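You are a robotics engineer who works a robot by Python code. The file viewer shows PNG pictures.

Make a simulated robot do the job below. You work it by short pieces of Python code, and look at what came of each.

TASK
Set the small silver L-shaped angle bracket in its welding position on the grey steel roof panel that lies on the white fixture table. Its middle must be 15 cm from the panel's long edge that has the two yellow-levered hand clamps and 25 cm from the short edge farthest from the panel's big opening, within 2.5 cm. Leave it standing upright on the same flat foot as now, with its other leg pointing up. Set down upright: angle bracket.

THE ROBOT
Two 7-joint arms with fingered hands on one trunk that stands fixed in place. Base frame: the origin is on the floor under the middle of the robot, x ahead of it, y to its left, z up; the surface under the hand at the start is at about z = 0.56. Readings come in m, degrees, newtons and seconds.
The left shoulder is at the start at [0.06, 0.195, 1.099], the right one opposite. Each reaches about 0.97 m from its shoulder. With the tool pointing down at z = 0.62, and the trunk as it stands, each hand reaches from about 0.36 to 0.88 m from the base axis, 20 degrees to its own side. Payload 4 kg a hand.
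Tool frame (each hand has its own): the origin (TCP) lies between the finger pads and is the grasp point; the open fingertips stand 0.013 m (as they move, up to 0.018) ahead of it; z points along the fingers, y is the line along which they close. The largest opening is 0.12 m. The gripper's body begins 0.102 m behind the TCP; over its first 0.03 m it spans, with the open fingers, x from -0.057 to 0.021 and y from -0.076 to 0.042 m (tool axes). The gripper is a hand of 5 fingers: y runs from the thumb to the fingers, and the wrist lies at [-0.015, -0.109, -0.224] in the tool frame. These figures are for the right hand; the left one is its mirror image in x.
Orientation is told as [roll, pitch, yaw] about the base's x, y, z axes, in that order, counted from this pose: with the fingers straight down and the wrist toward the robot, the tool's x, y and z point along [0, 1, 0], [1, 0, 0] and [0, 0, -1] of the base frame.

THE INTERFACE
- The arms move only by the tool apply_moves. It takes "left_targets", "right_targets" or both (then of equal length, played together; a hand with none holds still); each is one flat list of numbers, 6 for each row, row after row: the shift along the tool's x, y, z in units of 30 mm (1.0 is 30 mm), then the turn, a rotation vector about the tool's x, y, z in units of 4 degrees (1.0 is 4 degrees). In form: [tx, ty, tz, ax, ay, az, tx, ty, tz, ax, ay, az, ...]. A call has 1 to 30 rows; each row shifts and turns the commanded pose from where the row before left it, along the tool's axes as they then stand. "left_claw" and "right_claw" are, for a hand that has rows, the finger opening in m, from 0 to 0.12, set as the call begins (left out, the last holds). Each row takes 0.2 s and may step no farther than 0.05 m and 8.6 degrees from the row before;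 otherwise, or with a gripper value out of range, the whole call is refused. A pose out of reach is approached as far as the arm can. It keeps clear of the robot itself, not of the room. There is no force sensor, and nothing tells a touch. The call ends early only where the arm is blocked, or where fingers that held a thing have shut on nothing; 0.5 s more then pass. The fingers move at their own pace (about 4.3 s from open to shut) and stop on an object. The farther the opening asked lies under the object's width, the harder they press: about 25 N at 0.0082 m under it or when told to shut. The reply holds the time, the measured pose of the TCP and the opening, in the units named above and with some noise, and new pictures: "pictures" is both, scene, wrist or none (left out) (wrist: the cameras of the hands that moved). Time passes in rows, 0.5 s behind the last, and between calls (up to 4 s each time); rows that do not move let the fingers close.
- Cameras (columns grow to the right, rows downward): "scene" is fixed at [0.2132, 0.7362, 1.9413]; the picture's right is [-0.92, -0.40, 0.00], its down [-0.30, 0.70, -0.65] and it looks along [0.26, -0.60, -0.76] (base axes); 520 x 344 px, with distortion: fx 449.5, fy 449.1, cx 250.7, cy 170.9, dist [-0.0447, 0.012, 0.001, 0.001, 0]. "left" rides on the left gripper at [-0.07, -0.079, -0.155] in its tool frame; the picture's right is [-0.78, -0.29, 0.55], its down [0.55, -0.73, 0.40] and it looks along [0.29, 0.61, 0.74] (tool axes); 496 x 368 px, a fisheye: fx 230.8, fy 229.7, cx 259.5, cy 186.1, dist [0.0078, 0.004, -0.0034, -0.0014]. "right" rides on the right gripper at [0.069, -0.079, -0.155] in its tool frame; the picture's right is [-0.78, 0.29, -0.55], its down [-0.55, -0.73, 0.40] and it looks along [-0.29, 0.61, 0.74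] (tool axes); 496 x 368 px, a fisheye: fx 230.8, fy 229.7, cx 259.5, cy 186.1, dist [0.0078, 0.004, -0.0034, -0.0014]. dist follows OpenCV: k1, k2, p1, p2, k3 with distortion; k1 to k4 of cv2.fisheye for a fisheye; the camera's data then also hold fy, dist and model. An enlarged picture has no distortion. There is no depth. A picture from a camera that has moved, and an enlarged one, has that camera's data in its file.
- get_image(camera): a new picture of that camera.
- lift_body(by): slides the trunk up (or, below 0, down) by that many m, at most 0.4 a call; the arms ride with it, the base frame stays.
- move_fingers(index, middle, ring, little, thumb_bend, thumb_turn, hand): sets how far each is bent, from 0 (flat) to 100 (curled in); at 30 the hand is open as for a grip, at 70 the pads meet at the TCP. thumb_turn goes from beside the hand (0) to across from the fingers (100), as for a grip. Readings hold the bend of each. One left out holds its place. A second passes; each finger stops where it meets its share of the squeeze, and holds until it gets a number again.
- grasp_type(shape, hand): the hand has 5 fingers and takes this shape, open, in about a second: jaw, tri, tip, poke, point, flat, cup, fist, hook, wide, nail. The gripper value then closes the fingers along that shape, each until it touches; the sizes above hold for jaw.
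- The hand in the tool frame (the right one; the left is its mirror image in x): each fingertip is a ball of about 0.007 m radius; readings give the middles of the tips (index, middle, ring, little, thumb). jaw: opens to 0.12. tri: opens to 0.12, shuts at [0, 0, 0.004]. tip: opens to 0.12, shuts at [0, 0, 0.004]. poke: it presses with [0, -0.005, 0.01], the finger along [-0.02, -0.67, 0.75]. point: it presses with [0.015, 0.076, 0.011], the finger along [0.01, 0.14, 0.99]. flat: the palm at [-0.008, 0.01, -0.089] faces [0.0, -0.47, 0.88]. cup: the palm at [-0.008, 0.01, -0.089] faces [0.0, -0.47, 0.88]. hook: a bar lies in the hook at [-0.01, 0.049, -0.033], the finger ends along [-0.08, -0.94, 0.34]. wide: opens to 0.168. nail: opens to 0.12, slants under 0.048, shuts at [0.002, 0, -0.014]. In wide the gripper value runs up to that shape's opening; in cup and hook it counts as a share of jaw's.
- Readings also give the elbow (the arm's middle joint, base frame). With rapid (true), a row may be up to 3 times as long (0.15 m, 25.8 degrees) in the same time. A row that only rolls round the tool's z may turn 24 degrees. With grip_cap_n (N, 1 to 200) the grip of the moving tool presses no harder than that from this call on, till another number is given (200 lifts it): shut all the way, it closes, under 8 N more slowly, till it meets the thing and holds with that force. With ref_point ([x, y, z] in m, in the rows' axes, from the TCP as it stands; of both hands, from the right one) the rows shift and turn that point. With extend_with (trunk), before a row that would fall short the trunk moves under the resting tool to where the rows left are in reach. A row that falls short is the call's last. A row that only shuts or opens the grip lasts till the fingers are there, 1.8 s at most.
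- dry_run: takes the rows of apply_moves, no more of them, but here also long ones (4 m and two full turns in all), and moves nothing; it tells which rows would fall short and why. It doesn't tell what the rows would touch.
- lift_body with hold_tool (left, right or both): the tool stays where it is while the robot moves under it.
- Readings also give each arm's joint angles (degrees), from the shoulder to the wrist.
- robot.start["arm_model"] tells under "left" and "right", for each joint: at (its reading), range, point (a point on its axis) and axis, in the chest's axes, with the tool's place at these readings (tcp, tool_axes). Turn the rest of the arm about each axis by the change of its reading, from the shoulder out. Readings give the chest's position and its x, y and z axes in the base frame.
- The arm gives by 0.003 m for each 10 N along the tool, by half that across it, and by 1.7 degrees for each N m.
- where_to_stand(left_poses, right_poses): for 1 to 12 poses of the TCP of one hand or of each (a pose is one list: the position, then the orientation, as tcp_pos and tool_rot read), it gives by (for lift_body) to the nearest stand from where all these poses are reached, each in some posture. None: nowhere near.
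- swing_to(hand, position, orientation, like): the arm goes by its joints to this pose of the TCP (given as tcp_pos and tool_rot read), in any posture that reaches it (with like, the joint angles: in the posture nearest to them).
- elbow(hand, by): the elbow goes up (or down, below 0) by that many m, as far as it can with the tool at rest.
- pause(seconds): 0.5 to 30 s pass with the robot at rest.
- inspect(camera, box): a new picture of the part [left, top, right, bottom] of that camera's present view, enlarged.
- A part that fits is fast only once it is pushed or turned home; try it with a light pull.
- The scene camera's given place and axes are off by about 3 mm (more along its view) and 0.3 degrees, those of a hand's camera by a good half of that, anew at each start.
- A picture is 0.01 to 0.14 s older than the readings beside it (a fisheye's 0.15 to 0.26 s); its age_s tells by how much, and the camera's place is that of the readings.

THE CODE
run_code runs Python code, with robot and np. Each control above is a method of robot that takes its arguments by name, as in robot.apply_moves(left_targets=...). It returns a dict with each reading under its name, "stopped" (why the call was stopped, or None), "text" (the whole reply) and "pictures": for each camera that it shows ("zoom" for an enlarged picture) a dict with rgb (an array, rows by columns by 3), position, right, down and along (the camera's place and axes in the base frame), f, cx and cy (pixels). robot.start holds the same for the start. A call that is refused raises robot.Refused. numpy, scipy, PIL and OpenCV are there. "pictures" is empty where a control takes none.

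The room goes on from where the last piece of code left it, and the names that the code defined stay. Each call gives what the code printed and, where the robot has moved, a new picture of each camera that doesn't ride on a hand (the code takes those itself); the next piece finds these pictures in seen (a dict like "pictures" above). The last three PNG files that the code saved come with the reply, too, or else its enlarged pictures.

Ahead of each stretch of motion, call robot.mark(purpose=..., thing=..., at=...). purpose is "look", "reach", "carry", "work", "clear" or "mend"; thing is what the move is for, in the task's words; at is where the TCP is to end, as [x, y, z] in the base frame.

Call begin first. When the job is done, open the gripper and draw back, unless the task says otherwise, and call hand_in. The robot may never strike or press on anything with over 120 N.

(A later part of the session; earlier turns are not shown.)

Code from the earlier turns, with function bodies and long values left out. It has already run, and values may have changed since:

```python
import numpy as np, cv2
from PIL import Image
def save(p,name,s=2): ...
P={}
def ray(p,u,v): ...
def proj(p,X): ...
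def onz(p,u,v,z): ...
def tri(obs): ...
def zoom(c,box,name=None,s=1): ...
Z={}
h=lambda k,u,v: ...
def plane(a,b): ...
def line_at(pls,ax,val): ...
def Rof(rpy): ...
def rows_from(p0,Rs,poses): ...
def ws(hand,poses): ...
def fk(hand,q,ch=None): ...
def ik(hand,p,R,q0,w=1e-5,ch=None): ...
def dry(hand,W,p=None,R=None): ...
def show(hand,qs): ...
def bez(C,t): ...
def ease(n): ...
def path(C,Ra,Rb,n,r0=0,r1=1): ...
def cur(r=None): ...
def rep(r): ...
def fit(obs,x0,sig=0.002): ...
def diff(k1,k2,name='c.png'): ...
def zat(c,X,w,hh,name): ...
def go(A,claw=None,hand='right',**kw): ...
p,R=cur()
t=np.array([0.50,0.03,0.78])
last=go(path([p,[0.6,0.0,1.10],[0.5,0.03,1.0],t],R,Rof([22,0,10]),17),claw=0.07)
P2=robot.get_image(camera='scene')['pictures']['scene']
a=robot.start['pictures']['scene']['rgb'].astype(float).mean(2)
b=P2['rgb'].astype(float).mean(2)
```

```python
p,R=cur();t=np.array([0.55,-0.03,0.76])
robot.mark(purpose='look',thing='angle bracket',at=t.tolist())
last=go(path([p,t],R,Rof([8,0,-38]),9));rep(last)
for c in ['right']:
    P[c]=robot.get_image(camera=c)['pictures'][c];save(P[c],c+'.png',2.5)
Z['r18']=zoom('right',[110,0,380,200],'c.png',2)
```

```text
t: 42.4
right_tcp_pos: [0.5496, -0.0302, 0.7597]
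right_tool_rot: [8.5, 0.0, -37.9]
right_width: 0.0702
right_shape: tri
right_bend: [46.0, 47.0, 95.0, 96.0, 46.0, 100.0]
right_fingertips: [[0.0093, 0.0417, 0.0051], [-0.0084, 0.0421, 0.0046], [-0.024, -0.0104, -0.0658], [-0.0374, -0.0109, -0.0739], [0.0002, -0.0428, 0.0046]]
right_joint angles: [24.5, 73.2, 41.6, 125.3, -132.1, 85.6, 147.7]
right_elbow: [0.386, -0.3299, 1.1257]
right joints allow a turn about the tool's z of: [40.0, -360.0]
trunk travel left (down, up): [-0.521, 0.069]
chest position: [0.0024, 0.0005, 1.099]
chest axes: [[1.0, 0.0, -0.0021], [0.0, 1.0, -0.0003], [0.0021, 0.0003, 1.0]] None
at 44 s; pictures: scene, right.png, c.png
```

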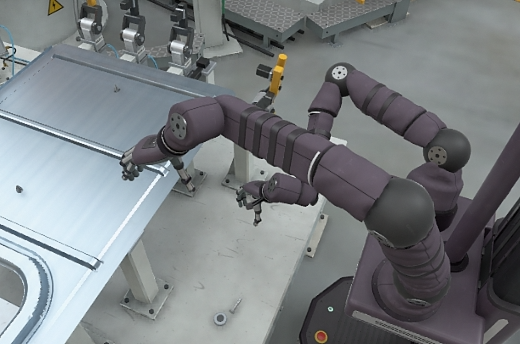

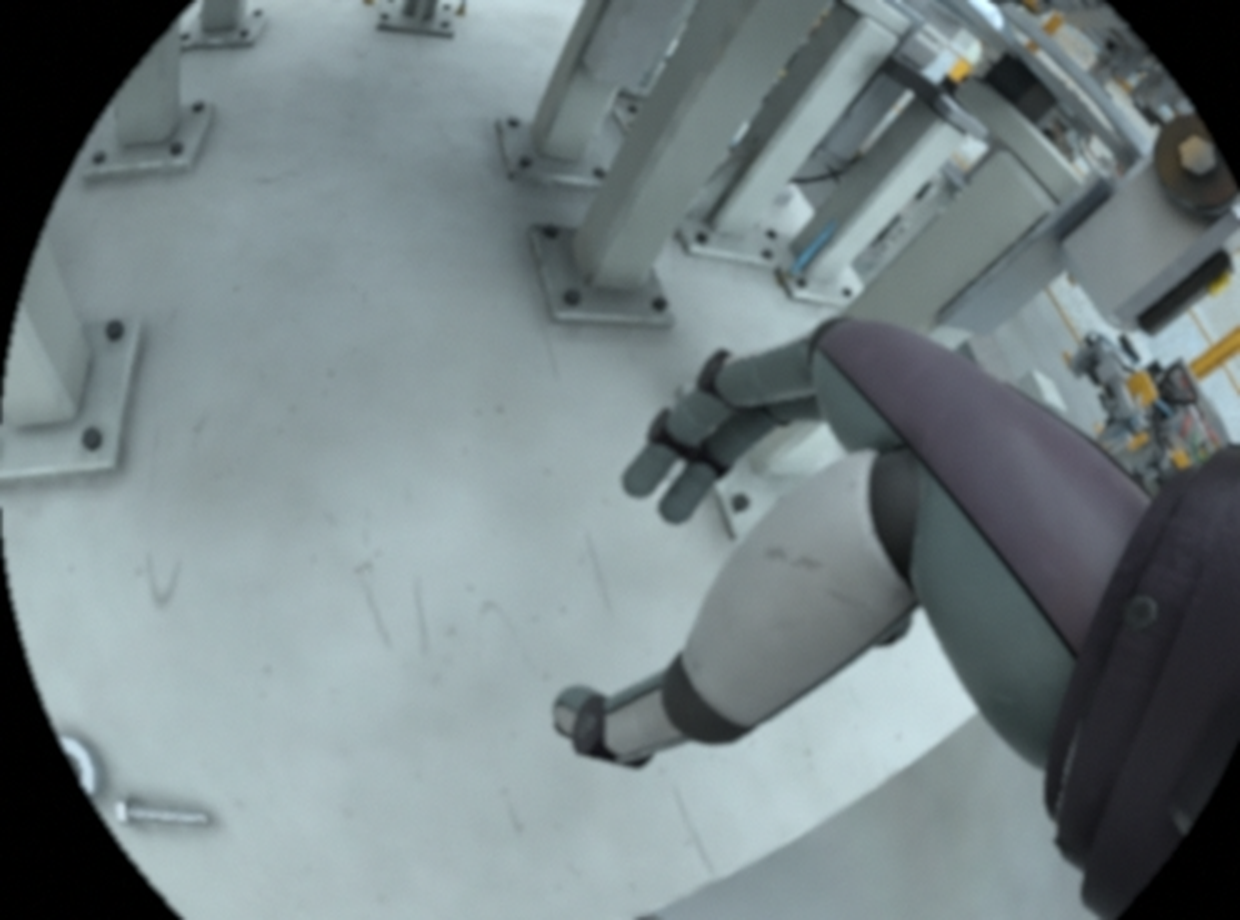

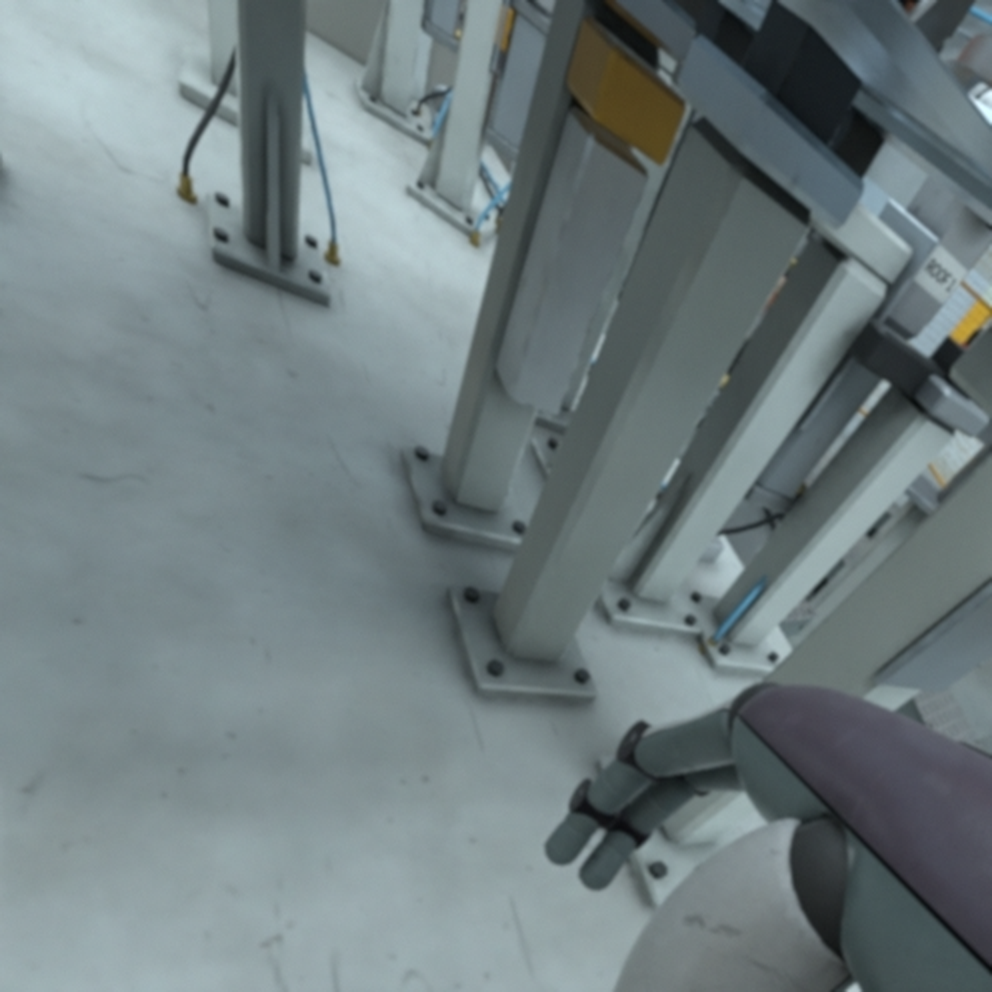

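```python
Z['r19']=zoom('right',[285,55,355,125],'a.png',2)
print('table edge',[onz(*h('s13',u,v),0.56) for u,v in [(572,108),(328,692)]])
print('table corner',onz(P['scene'],346,141,0.56), onz(*h('l14',110,725),0.56))
print('leg plate',[onz(*h('s13',u,v),0.02) for u,v in [(592,178),(530,338)]])
print('estop',tri([h('s13',563,662),h('l13',579,429),h('r14',703,551)]))
print('base front',[onz(*h('r14',u,v),0.29) for u,v in [(585,450),(755,435),(880,520),(930,670),(345,605)]])
Z['s19']=zoom('scene',[330,130,520,344],'b.png',2)
Z['s20']=zoom('scene',[180,0,520,170],'c.png',2)
```

```text
table edge [array([ 0.3713, -0.3387,  0.56  ]), array([0.3749, 0.2768, 0.56  ])]
table corner [ 0.3734 -0.6684  0.56  ] [0.3765 1.2934 0.56  ]
leg plate [array([ 0.3743, -0.6585,  0.02  ]), array([ 0.3743, -0.3984,  0.02  ])]
estop (array([0.2155, 0.0597, 0.2562]), [0.0017, 0.0039, 0.0026])
base front [array([0.2324, 0.2005, 0.29  ]), array([0.305, 0.073, 0.29 ]), array([ 0.3082, -0.0722,  0.29  ]), array([ 0.2524, -0.1629,  0.29  ]), array([0.1003, 0.2753, 0.29  ])]
at 51 s; pictures: a.png, b.png, c.png
```

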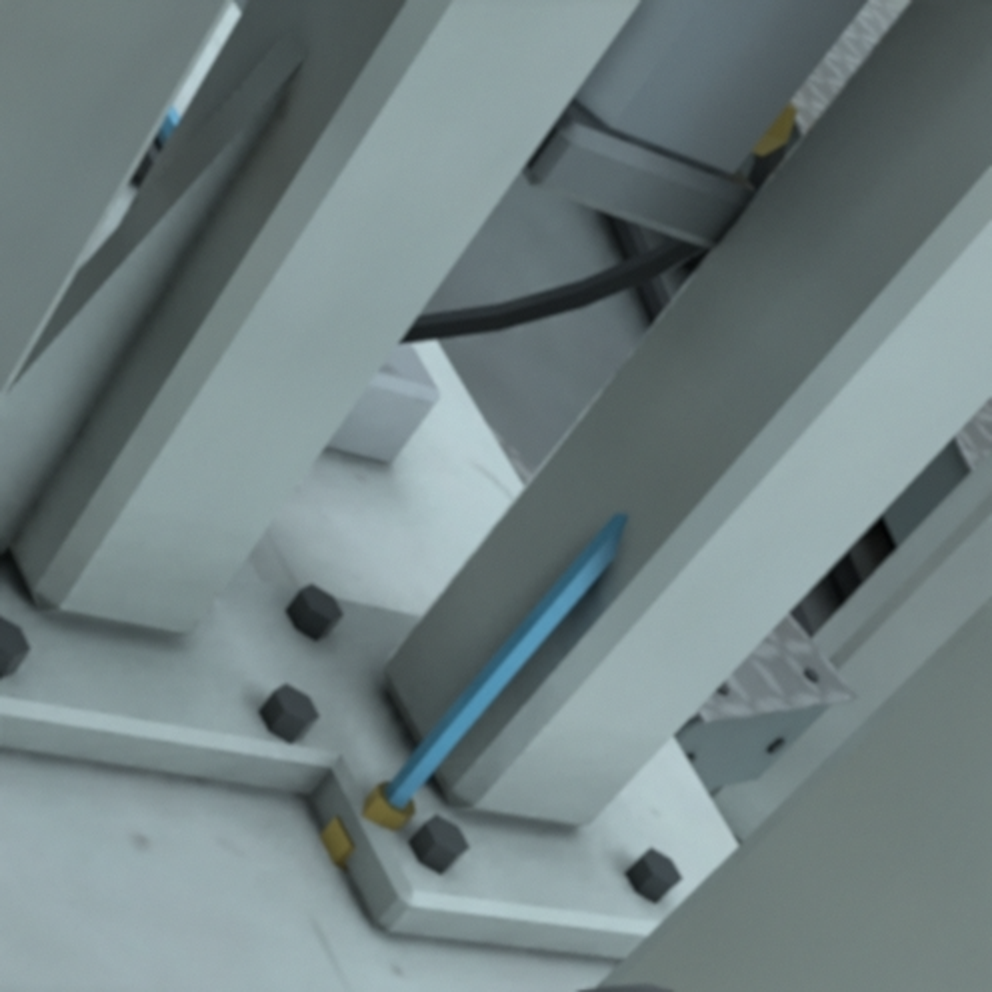

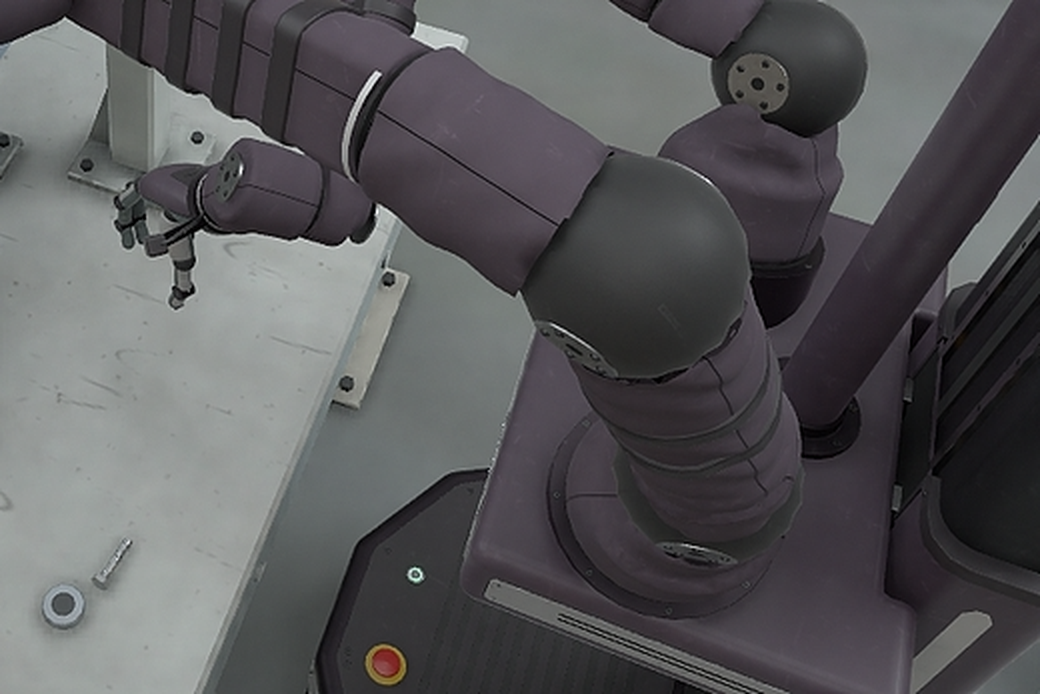

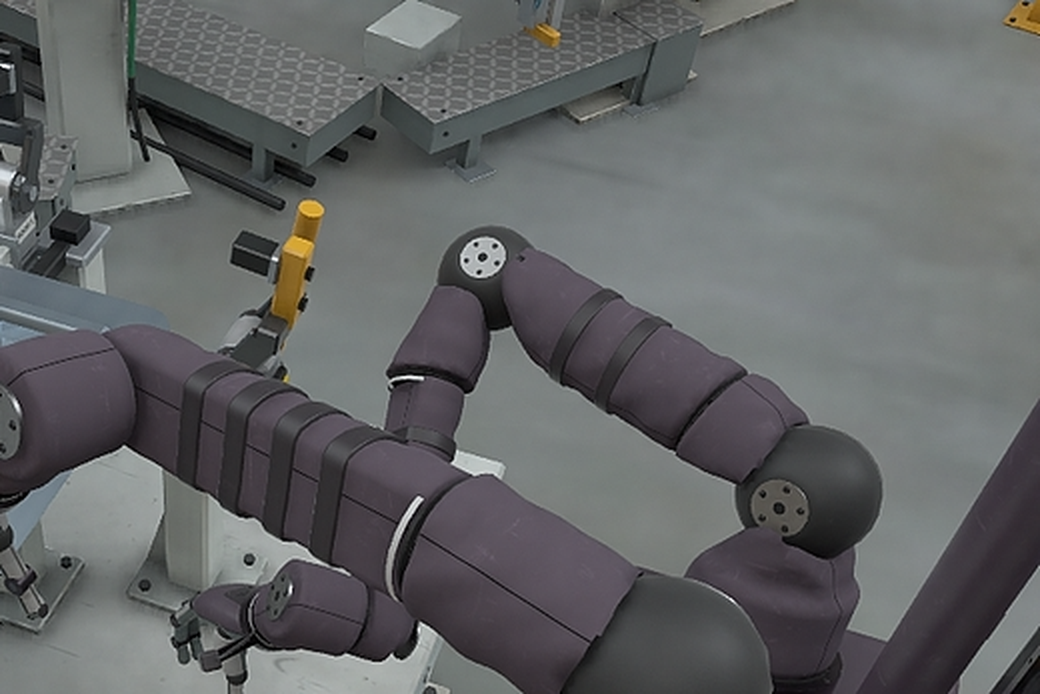

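```python
def curl(): return np.array(last['left_tcp_pos']),Rof(last['left_tool_rot'])
def repl(r): print('\n'.join(x for x in r['text'].split('\n') if not x.startswith('right')),r['stopped'])
print('left lever',[onz(*h('l2',318,718),1.155),onz(*h('l2',255,775),1.14)])
p,R=curl();t=np.array([0.20,0.53,0.43])
A=path([p,[0.40,0.60,1.12],[0.18,0.62,0.9],t],R,Rof([0,0,-25]),30,0.3,1)
rows=rows_from(p,R,A);M=np.array(rows).reshape(-1,6);print(np.linalg.norm(M[:,:3],axis=1).max()*0.03)
print(robot.dry_run(left_targets=rows)['text'])
q=np.array(last['left_joint angles']);qs=[]
for a,Q in A:
    q,e=ik('left',a,Q,q);qs.append(q)
show('left',qs[::3]+qs[-1:])
```

```text
left lever [array([0.5799, 0.6632, 1.155 ]), array([0.5729, 0.7477, 1.14  ])]
0.04745368604615301
every row is in reach
left fingertips at the last pose, as now bent (base frame): [[0.26, 0.496, 0.426], [0.267, 0.512, 0.426], [0.275, 0.527, 0.431], [0.282, 0.54, 0.449], [0.141, 0.558, 0.428]]
[  9.  10.  23.  97. -40.  46.  28.] tcp [0.628 0.248 1.183] tip [0.708 0.228 1.183] wr [0.52  0.263 1.407] el [0.157 0.312 1.418] [ 0.  0. -0.]
[ 14.   3.  21. 103. -32.  42.  17.] tcp [0.589 0.304 1.17 ] tip [0.669 0.284 1.17 ] wr [0.481 0.319 1.394] el [0.117 0.316 1.426] [ 0.  0. -0.]
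[ 19.  -4.  13. 109. -19.  37.  -1.] tcp [0.529 0.38  1.144] tip [0.609 0.36  1.144] wr [0.421 0.395 1.368] el [0.073 0.312 1.433] [ 0.  0. -0.]
[ 22.  -9.  -1. 114.  -3.  34. -28.] tcp [0.452 0.461 1.096] tip [0.532 0.441 1.096] wr [0.344 0.476 1.32 ] el [0.043 0.31  1.433] [ 0.  0. -0.]
[ 23.  -6. -21. 114.  21.  36. -68.] tcp [0.365 0.529 1.016] tip [0.443 0.503 1.016] wr [0.259 0.552 1.24 ] el [0.05  0.327 1.427] [-0.  0. -4.]
[  37.    9.  -30.  111.   49.   44. -113.] tcp [0.288 0.567 0.903] tip [0.364 0.535 0.903] wr [0.184 0.598 1.127] el [0.117 0.376 1.398] [-0.  0. -9.]
[  55.   28.  -26.  107.   66.   50. -142.] tcp [0.237 0.575 0.774] tip [0.31  0.537 0.774] wr [0.135 0.614 0.998] el [0.16  0.456 1.316] [ -0.   0. -13.]
[  65.   47.  -21.   98.   73.   50. -158.] tcp [0.21  0.565 0.65 ] tip [0.28  0.522 0.65 ] wr [0.111 0.612 0.874] el [0.167 0.514 1.21 ] [ -0.   0. -18.]
[  70.   63.  -17.   86.   76.   49. -165.] tcp [0.2   0.55  0.543] tip [0.267 0.503 0.543] wr [0.104 0.603 0.766] el [0.164 0.533 1.109] [ -0.   0. -21.]
[  71.   76.  -16.   74.   75.   48. -166.] tcp [0.199 0.536 0.463] tip [0.264 0.486 0.463] wr [0.106 0.594 0.687] el [0.161 0.528 1.032] [ -0.   0. -24.]
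[  72.   81.  -16.   68.   75.   48. -165.] tcp [0.2  0.53 0.43] tip [0.264 0.478 0.43 ] wr [0.108 0.589 0.654] el [0.16  0.52  0.998] [  0.   0. -25.]
at 56 s; pictures: scene
```

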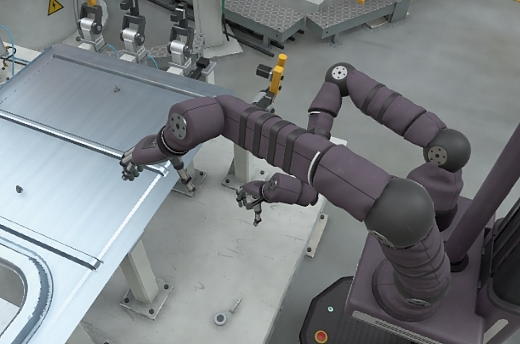

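```python
robot.mark(purpose='look',thing='angle bracket',at=t.tolist())
last=go(path([p,[0.38,0.52,1.1],[0.18,0.6,0.9],t],R,Rof([0,0,-25]),30,0.3,1),hand='left');repl(last)
for c in ['left','scene']:
    P[c]=robot.get_image(camera=c)['pictures'][c];save(P[c],c+'.png',2.5)
```

```text
t: 63.9
left_tcp_pos: [0.2019, 0.5302, 0.4315]
left_tool_rot: [-0.2, -0.2, -24.7]
left_width: 0.1198
left_shape: jaw
left_bend: [30.0, 30.0, 30.0, 30.0, 30.0, 97.0]
left_fingertips: [[-0.0061, 0.0665, 0.0052], [0.0104, 0.067, 0.0051], [0.0277, 0.0677, -0.0002], [0.0426, 0.069, -0.0187], [-0.0004, -0.0676, 0.0015]]
left_joint angles: [62.4, 85.5, -32.5, 67.6, 91.6, 58.9, -166.5]
left_elbow: [0.2036, 0.4956, 0.9865]
left joints allow a turn about the tool's z of: [180.0, -80.0]
trunk travel left (down, up): [-0.521, 0.069]
chest position: [0.0027, 0.0016, 1.0983]
chest axes: [[1.0, 0.0, -0.0015], [0.0, 1.0, -0.0012], [0.0015, 0.0012, 1.0]] None
at 64 s; pictures: scene, left.png, scene.png
```

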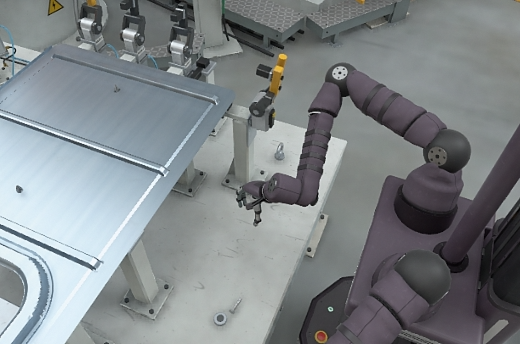

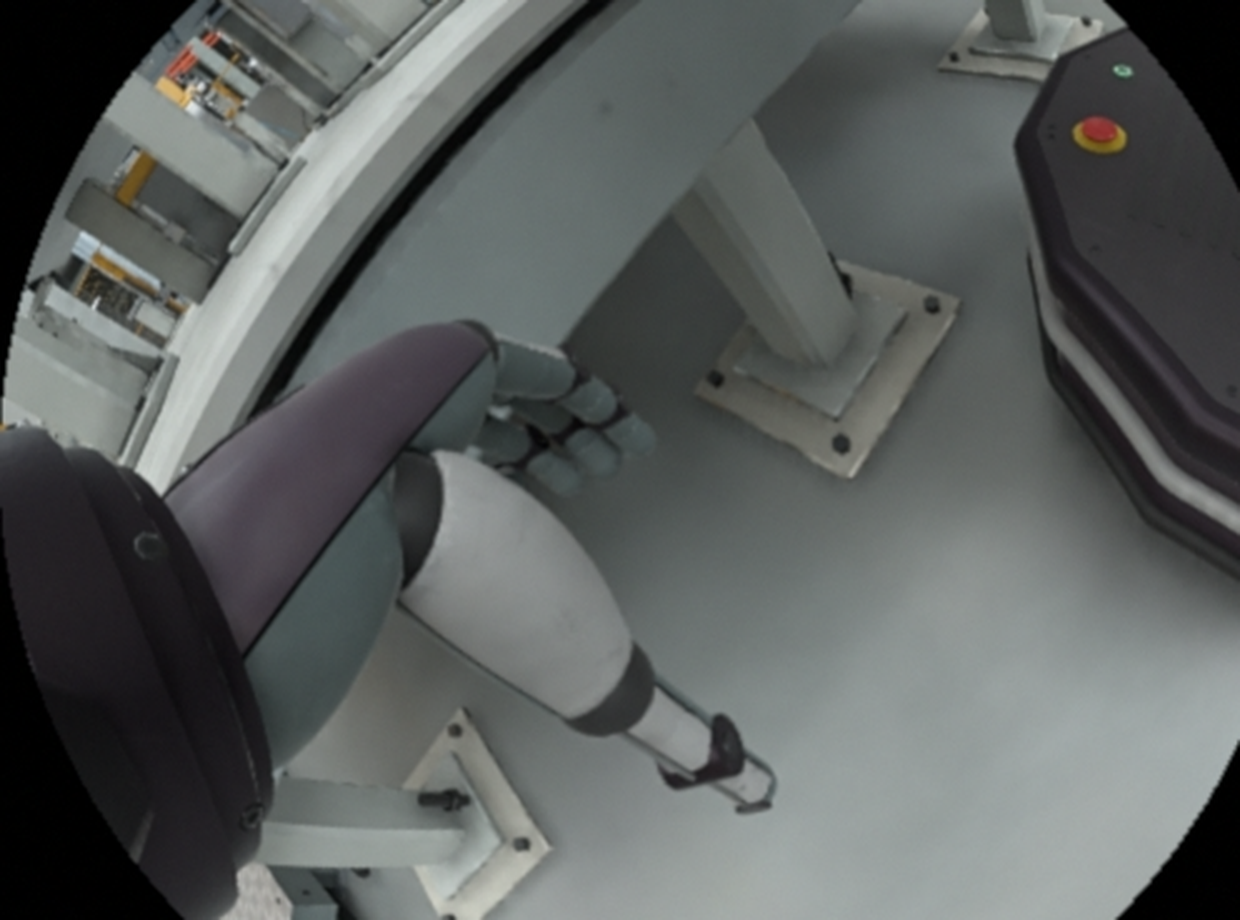

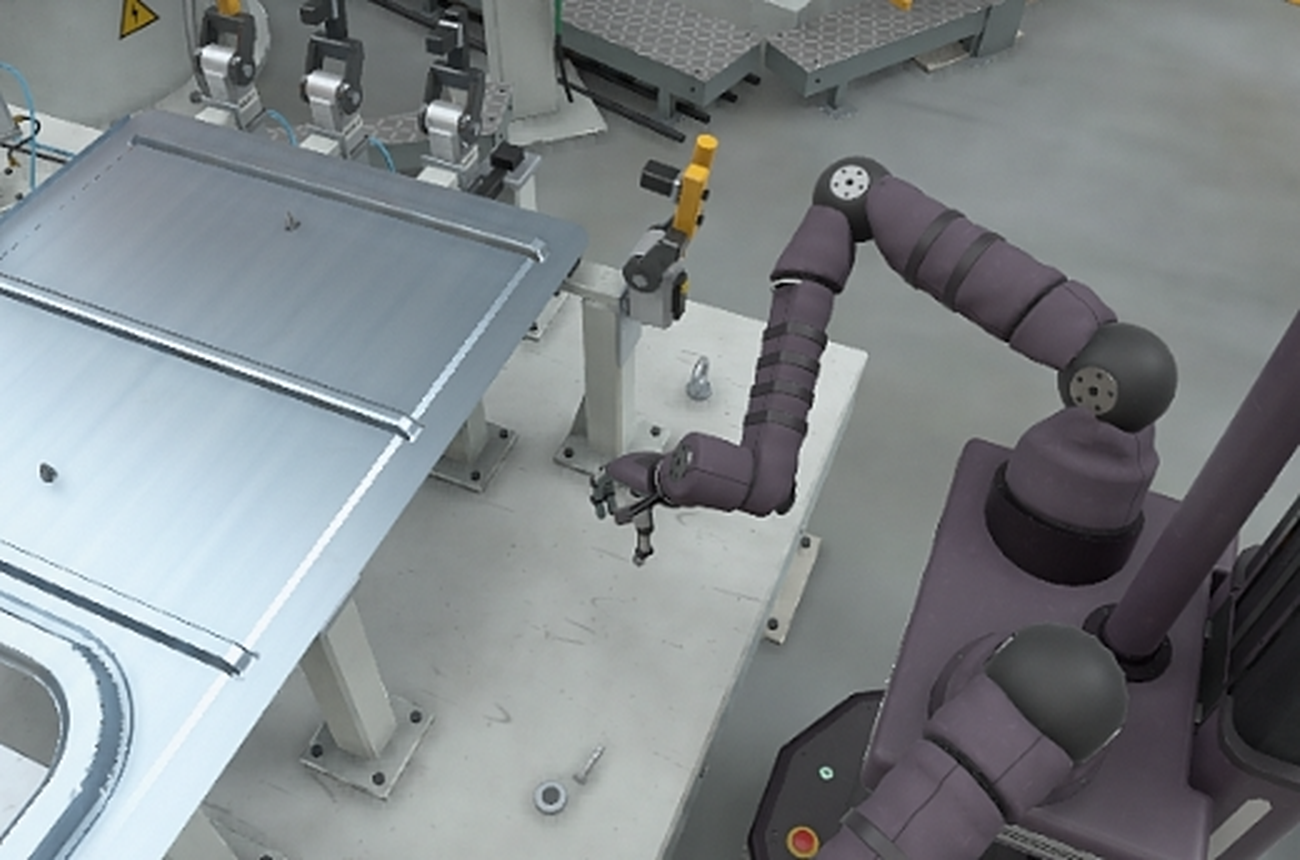

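```python
Z['l20']=zoom('left',[175,130,255,210],'a.png',2)
Z['l21']=zoom('left',[290,0,430,150],'b.png',2)
Z['l22']=zoom('left',[330,150,496,368],'c.png',2)
```

```text
at 64 s; pictures: a.png, b.png, c.png
```

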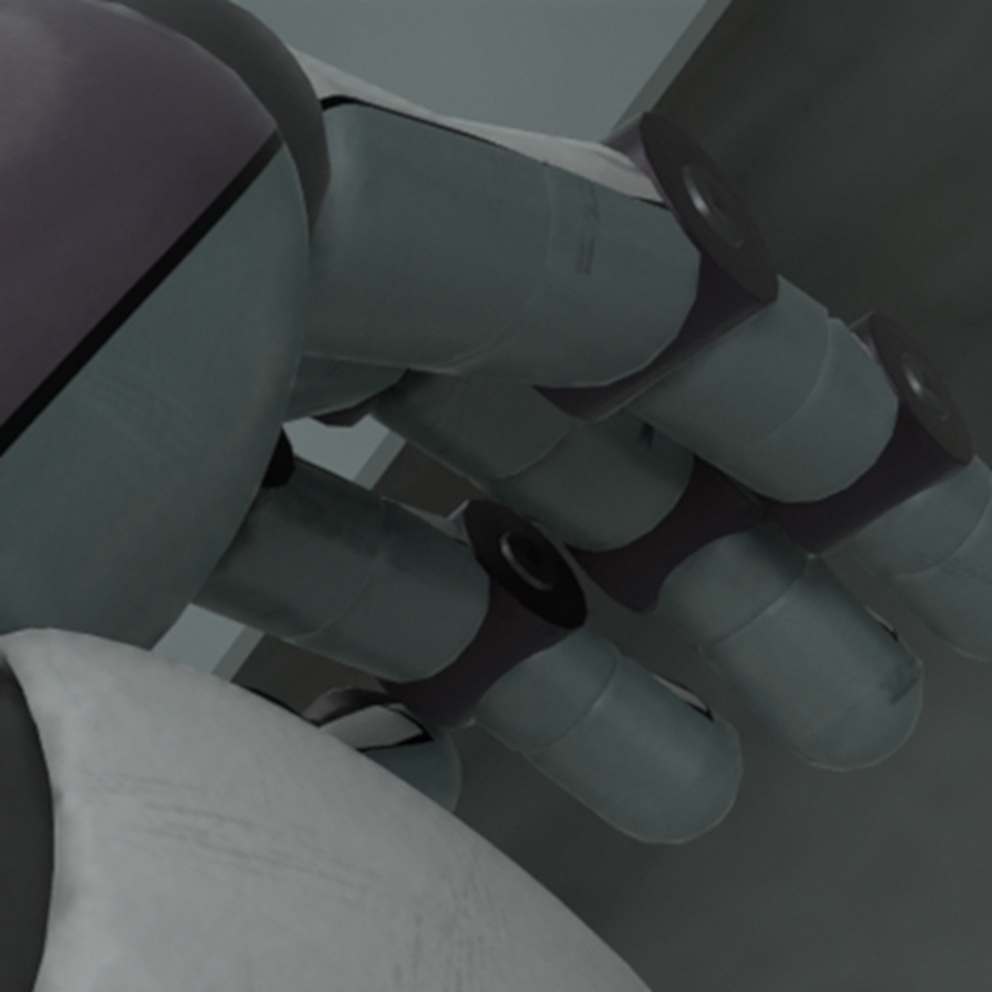

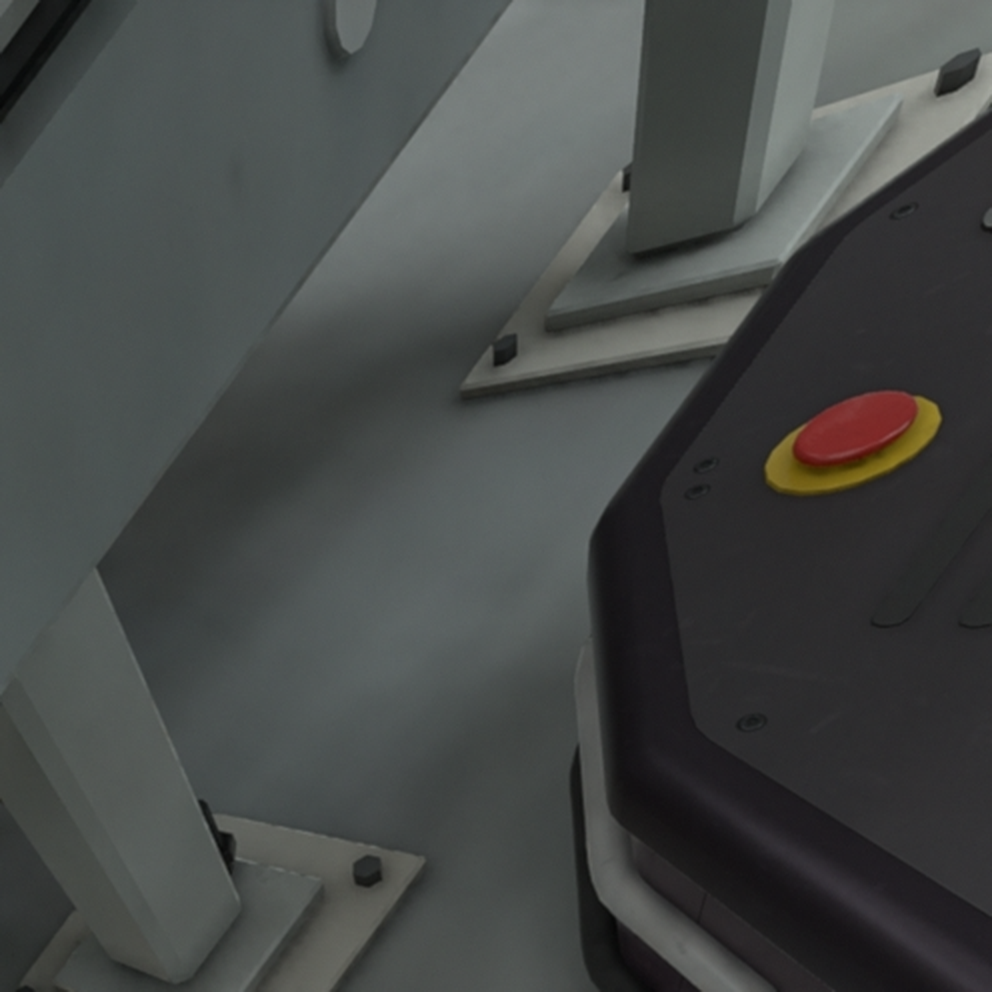

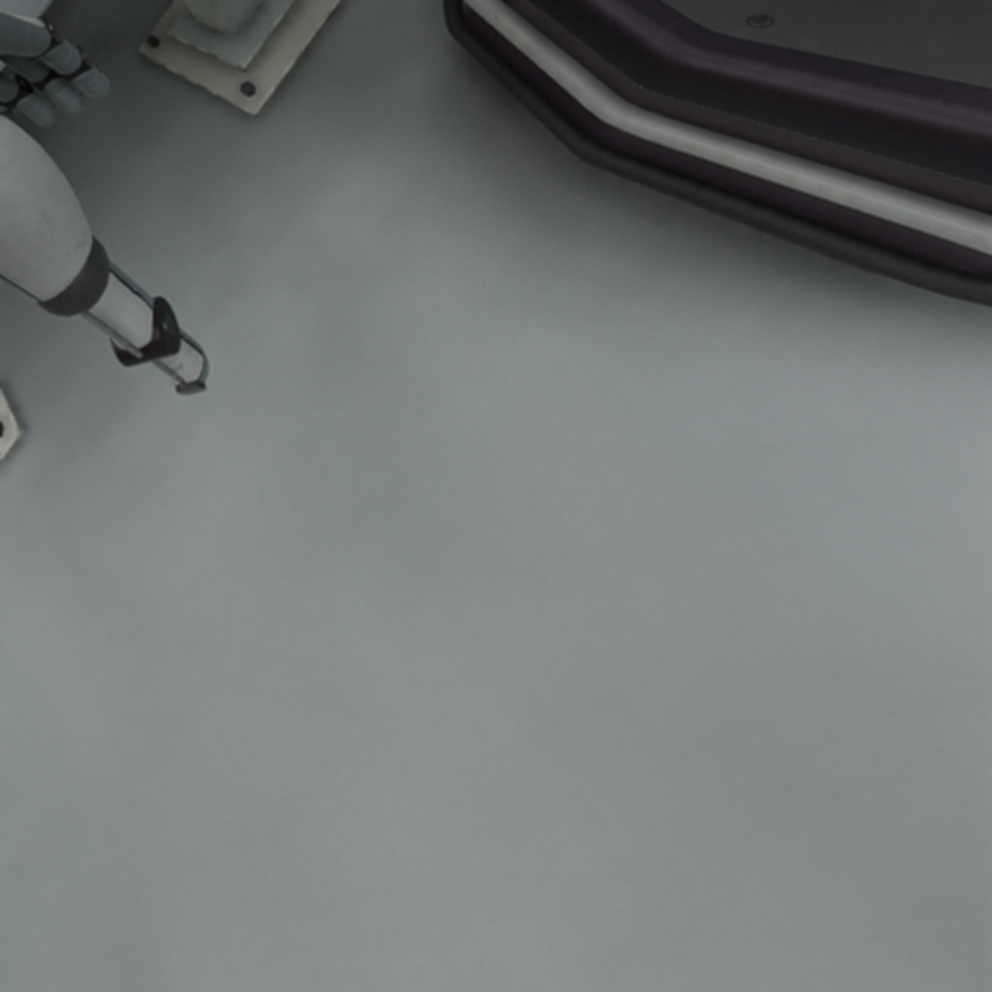

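```python
Z['l23']=zoom('left',[400,0,496,260],'a.png',2)
Z['r23']=zoom('right',[200,300,440,368],'b.png',2)
Z['s23']=zoom('scene',[170,80,360,210],'c.png',2)
```

```text
at 64 s; pictures: a.png, b.png, c.png
```

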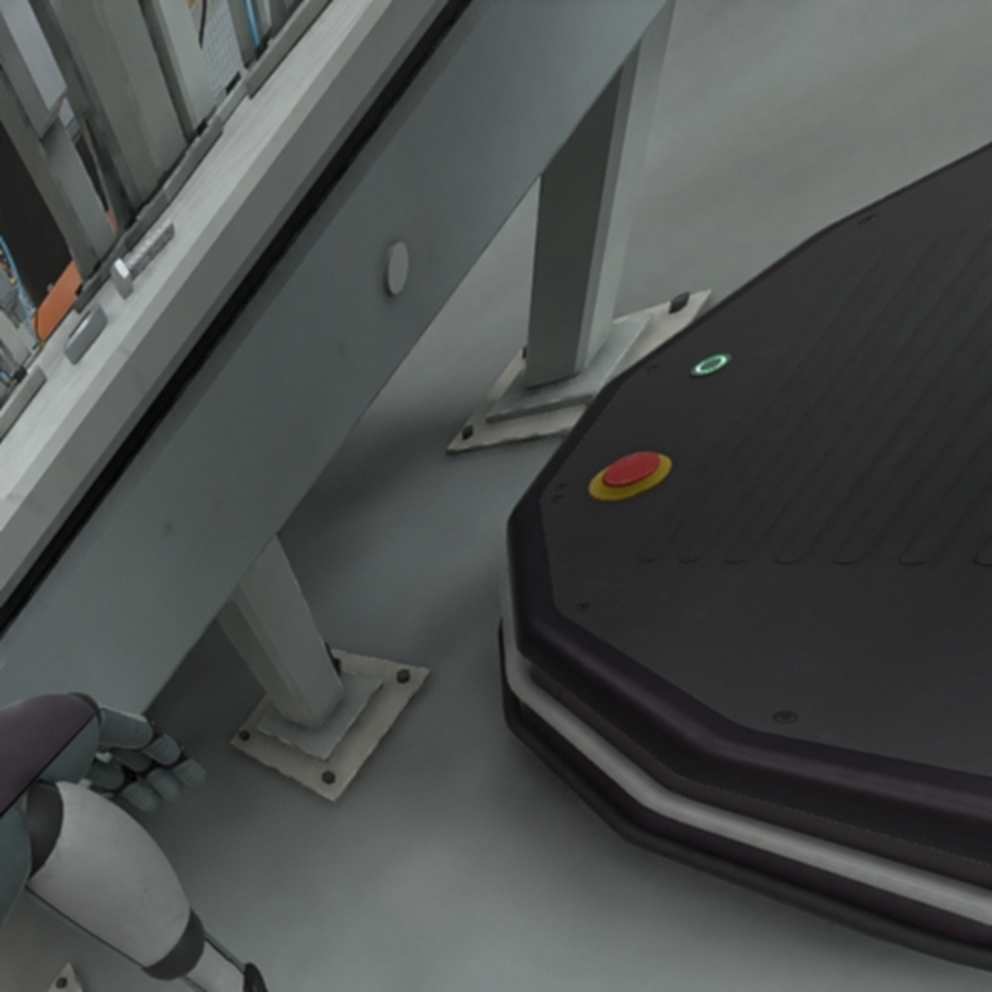

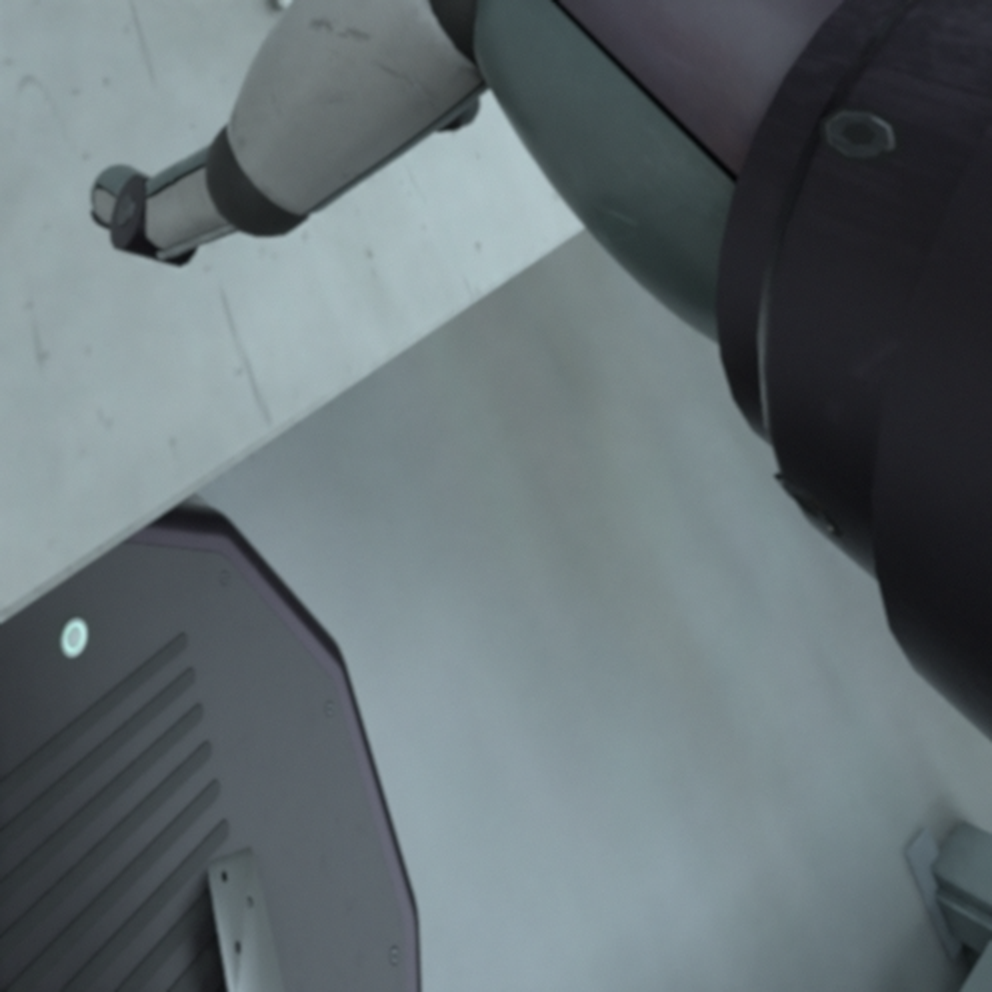

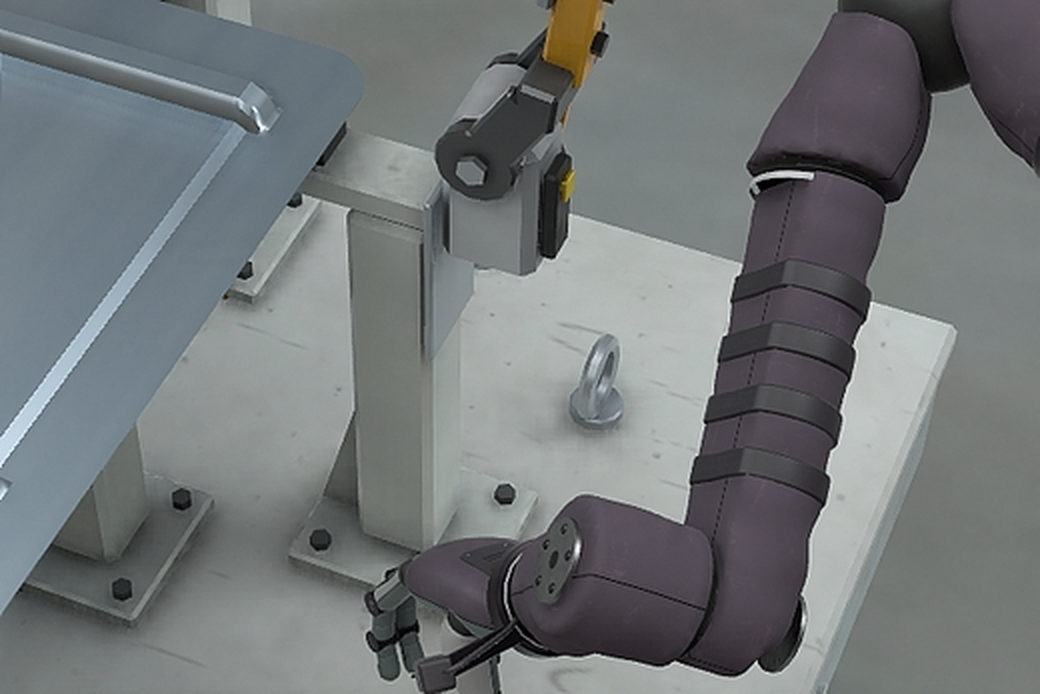

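```python
print('green',tri([h('s13',599,551),h('r14',809,633),h('l23',711,365),h('r23',74,637)]))
for z in (0.25,0.29):
    print([onz(*h('r23',u,v),z) for u,v in [(210,862),(250,848),(224,877),(250,902),(238,947),(228,990),(287,990)]])
print('base rim',[onz(*h('r23',u,v),0.25) for u,v in [(225,535),(337,668),(410,920)]])
for c in ('left','right'):
    P[c]=robot.get_image(camera=c)['pictures'][c]
    print(c,proj(P[c],onz(*h('r23',240,950),0.25)))
Z['r24']=zoom('right',[300,338,360,368],'b.png',2)
Z['l24']=zoom('left',[456,0,496,60],'a.png',2)
```

```text
green (array([ 0.2172, -0.0607,  0.2552]), [0.002, 0.0008, 0.0008, 0.0019])
[array([ 0.048, -0.135,  0.25 ]), array([ 0.0353, -0.1682,  0.25  ]), array([ 0.0353, -0.1432,  0.25  ]), array([ 0.0129, -0.1589,  0.25  ]), array([ 0.0008, -0.1427,  0.25  ]), array([-0.0108, -0.1291,  0.25  ]), array([-0.0386, -0.172 ,  0.25  ])]
[array([ 0.0758, -0.1237,  0.29  ]), array([ 0.0639, -0.1549,  0.29  ]), array([ 0.0638, -0.1314,  0.29  ]), array([ 0.0428, -0.1461,  0.29  ]), array([ 0.0314, -0.1309,  0.29  ]), array([ 0.0205, -0.1182,  0.29  ]), array([-0.0056, -0.1585,  0.29  ])]
base rim [array([ 0.2095, -0.2109,  0.25  ]), array([ 0.0771, -0.2859,  0.25  ]), array([-0.076 , -0.2866,  0.25  ])]
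left [[526.8863  41.4489]]
right [[271.001  430.9676]]
at 64 s; pictures: b.png, a.png
```

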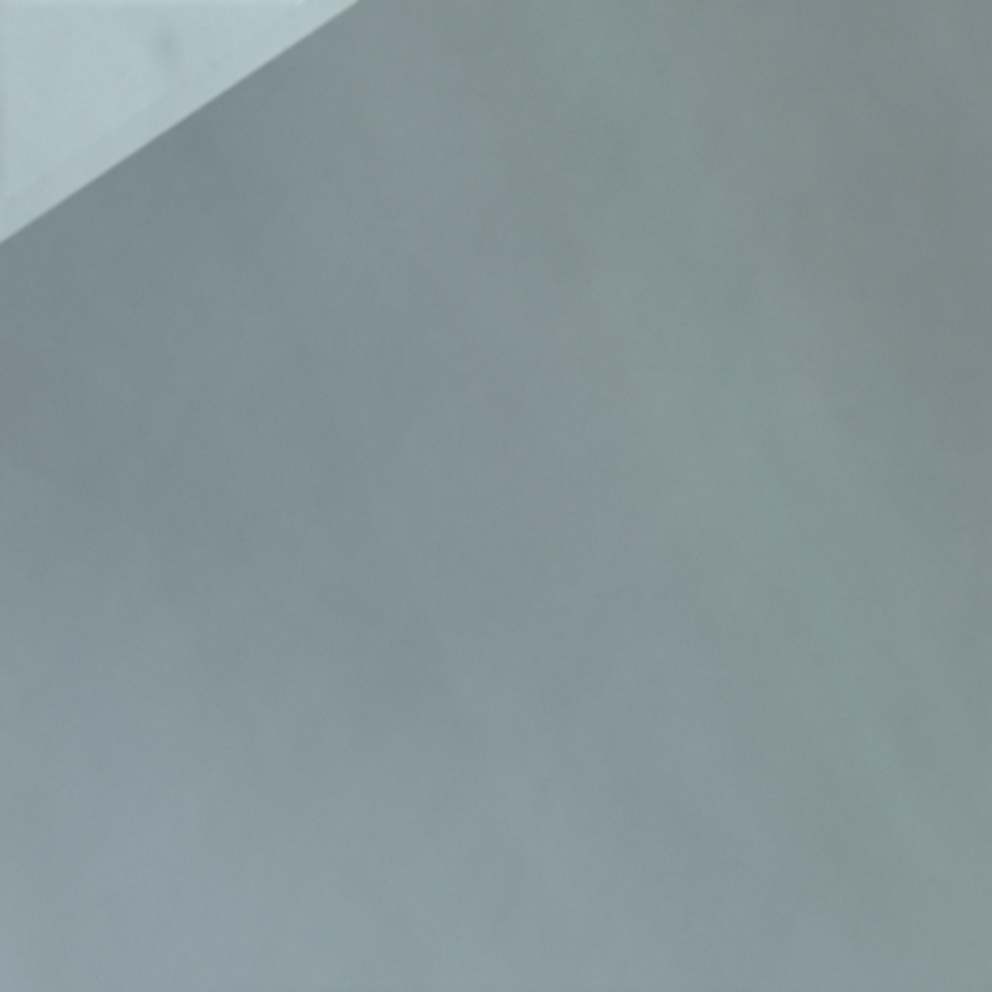

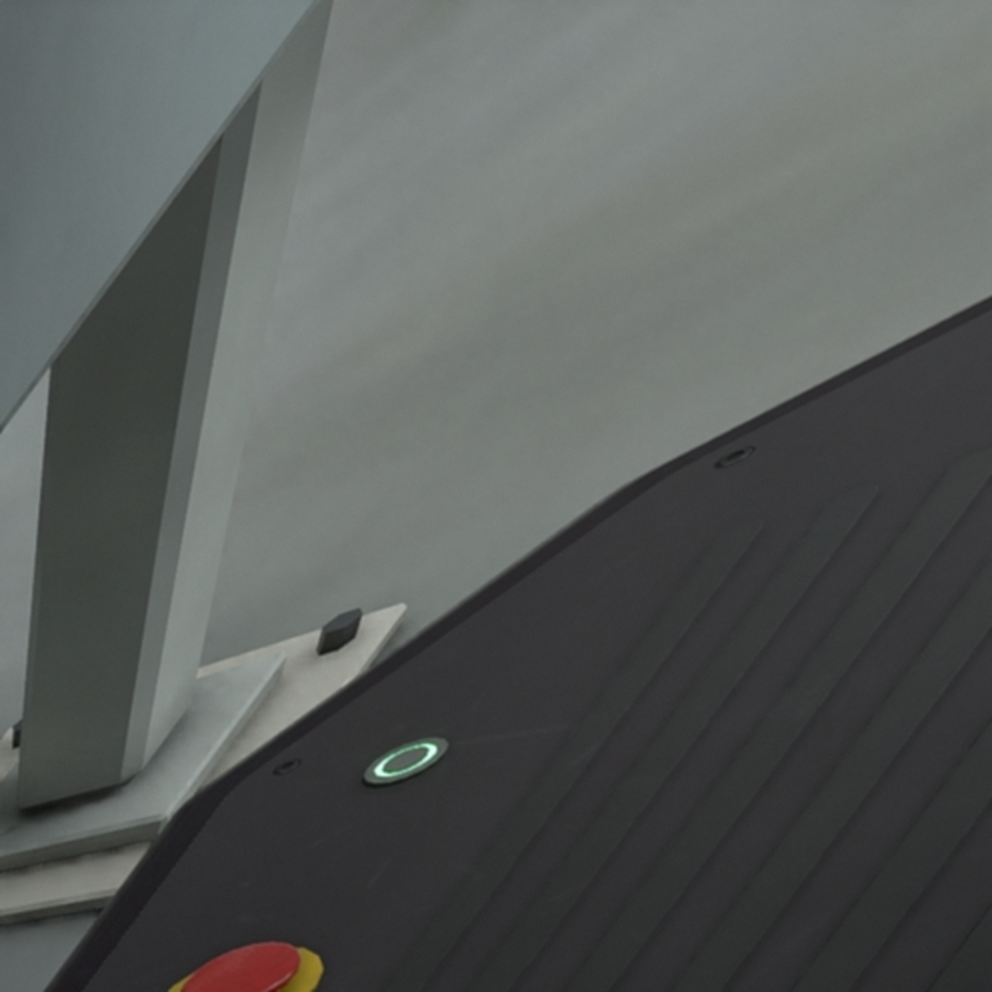

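```python
Z['r25']=zoom('right',[130,340,400,368],'b.png',2)
for o in ([0,0,90],[0,-20,90],[0,-40,90],[0,0,135],[0,-20,135],[0,-30,180],[0,0,180],[25,0,45],[40,0,0],[25,0,90],[25,0,135]):
    print(o,[ws('right',[[0.0,-0.15,z]+o]) for z in (0.262,0.275,0.29,0.32,0.38)])
```

```text
[0, 0, 90] ['by: None', 'by: -0.1', 'by: -0.1', 'by: 0.0', 'by: 0.0']
[0, -20, 90] ['by: None', 'by: None', 'by: -0.1', 'by: -0.1', 'by: 0.0']
[0, -40, 90] ['by: None', 'by: None', 'by: None', 'by: -0.2', 'by: -0.1']
[0, 0, 135] ['by: None', 'by: -0.1', 'by: -0.1', 'by: 0.0', 'by: 0.0']
[0, -20, 135] ['by: None', 'by: None', 'by: -0.1', 'by: -0.1', 'by: 0.0']
[0, -30, 180] ['by: None', 'by: None', 'by: None', 'by: -0.1', 'by: -0.1']
[0, 0, 180] ['by: None', 'by: -0.1', 'by: -0.1', 'by: -0.1', 'by: 0.0']
[25, 0, 45] ['by: None', 'by: -0.1', 'by: -0.1', 'by: -0.1', 'by: 0.0']
[40, 0, 0] ['by: None', 'by: None', 'by: -0.1', 'by: -0.1', 'by: -0.1']
[25, 0, 90] ['by: None', 'by: -0.1', 'by: -0.1', 'by: -0.1', 'by: 0.0']
[25, 0, 135] ['by: None', 'by: None', 'by: -0.1', 'by: -0.1', 'by: 0.0']
at 64 s; pictures: scene, b.png
```

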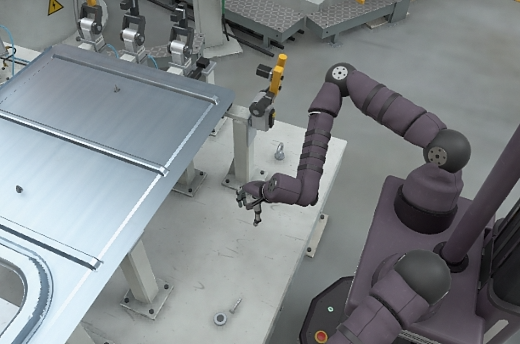

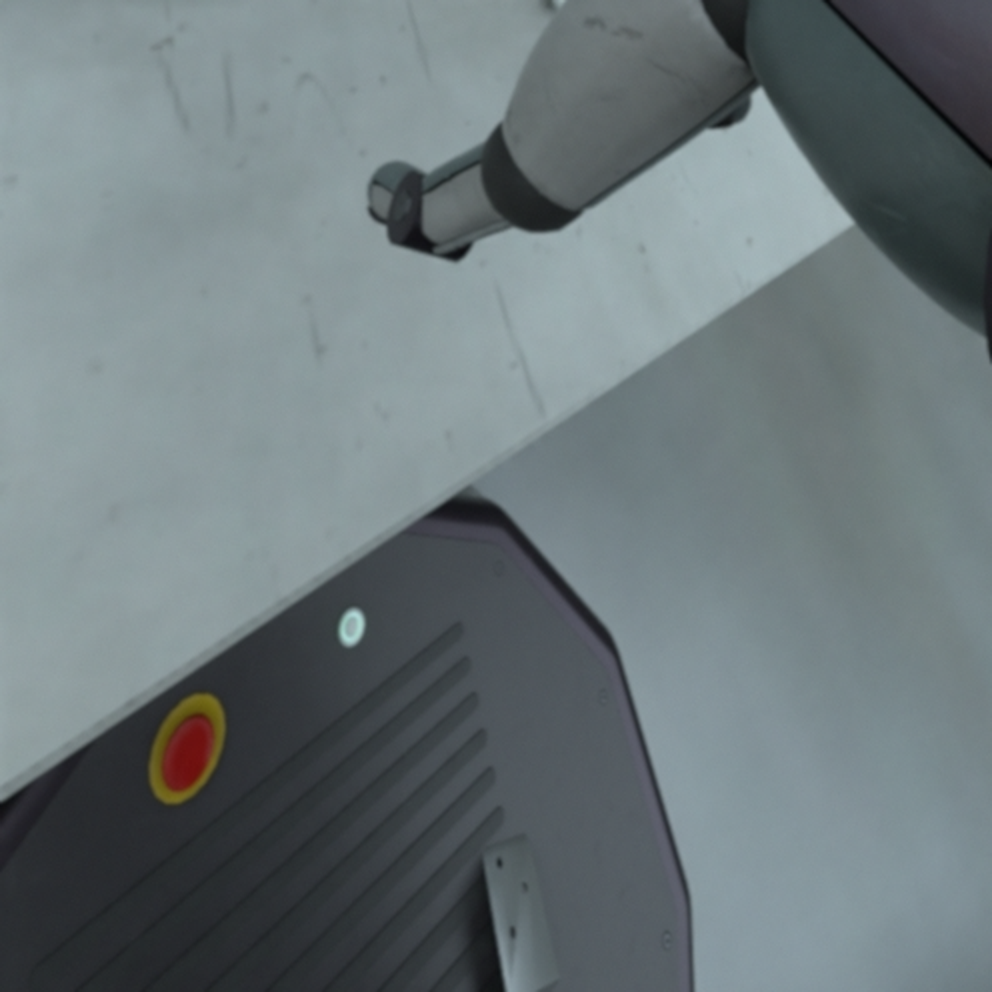

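```python
p,R=curl();t=np.array([0.15,0.44,0.43])
robot.mark(purpose='look',thing='angle bracket',at=t.tolist())
last=go(path([p,t],R,Rof([0,-10,-95]),12),hand='left');repl(last)
P['left']=robot.get_image(camera='left')['pictures']['left'];save(P['left'],'a.png',2.5)
Z['l26']=zat('left',[0.0,-0.15,0.27],25,25,'b.png')
```

```text
t: 66.7
left_tcp_pos: [0.15, 0.4397, 0.4286]
left_tool_rot: [-0.1, -10.0, -95.1]
left_width: 0.1198
left_shape: jaw
left_bend: [30.0, 30.0, 30.0, 30.0, 30.0, 97.0]
left_fingertips: [[-0.0061, 0.0665, 0.0052], [0.0104, 0.067, 0.0051], [0.0277, 0.0677, -0.0002], [0.0426, 0.069, -0.0187], [-0.0004, -0.0676, 0.0015]]
left_joint angles: [68.5, 84.3, -3.0, 69.8, 10.7, 52.8, -172.5]
left_elbow: [0.1873, 0.5032, 0.9817]
left joints allow a turn about the tool's z of: [100.0, -110.0]
trunk travel left (down, up): [-0.521, 0.069]
chest position: [0.0029, 0.001, 1.0996]
chest axes: [[1.0, 0.0, -0.0016], [0.0, 1.0, -0.0012], [0.0016, 0.0012, 1.0]] None
at 67 s; pictures: scene, a.png, b.png
```

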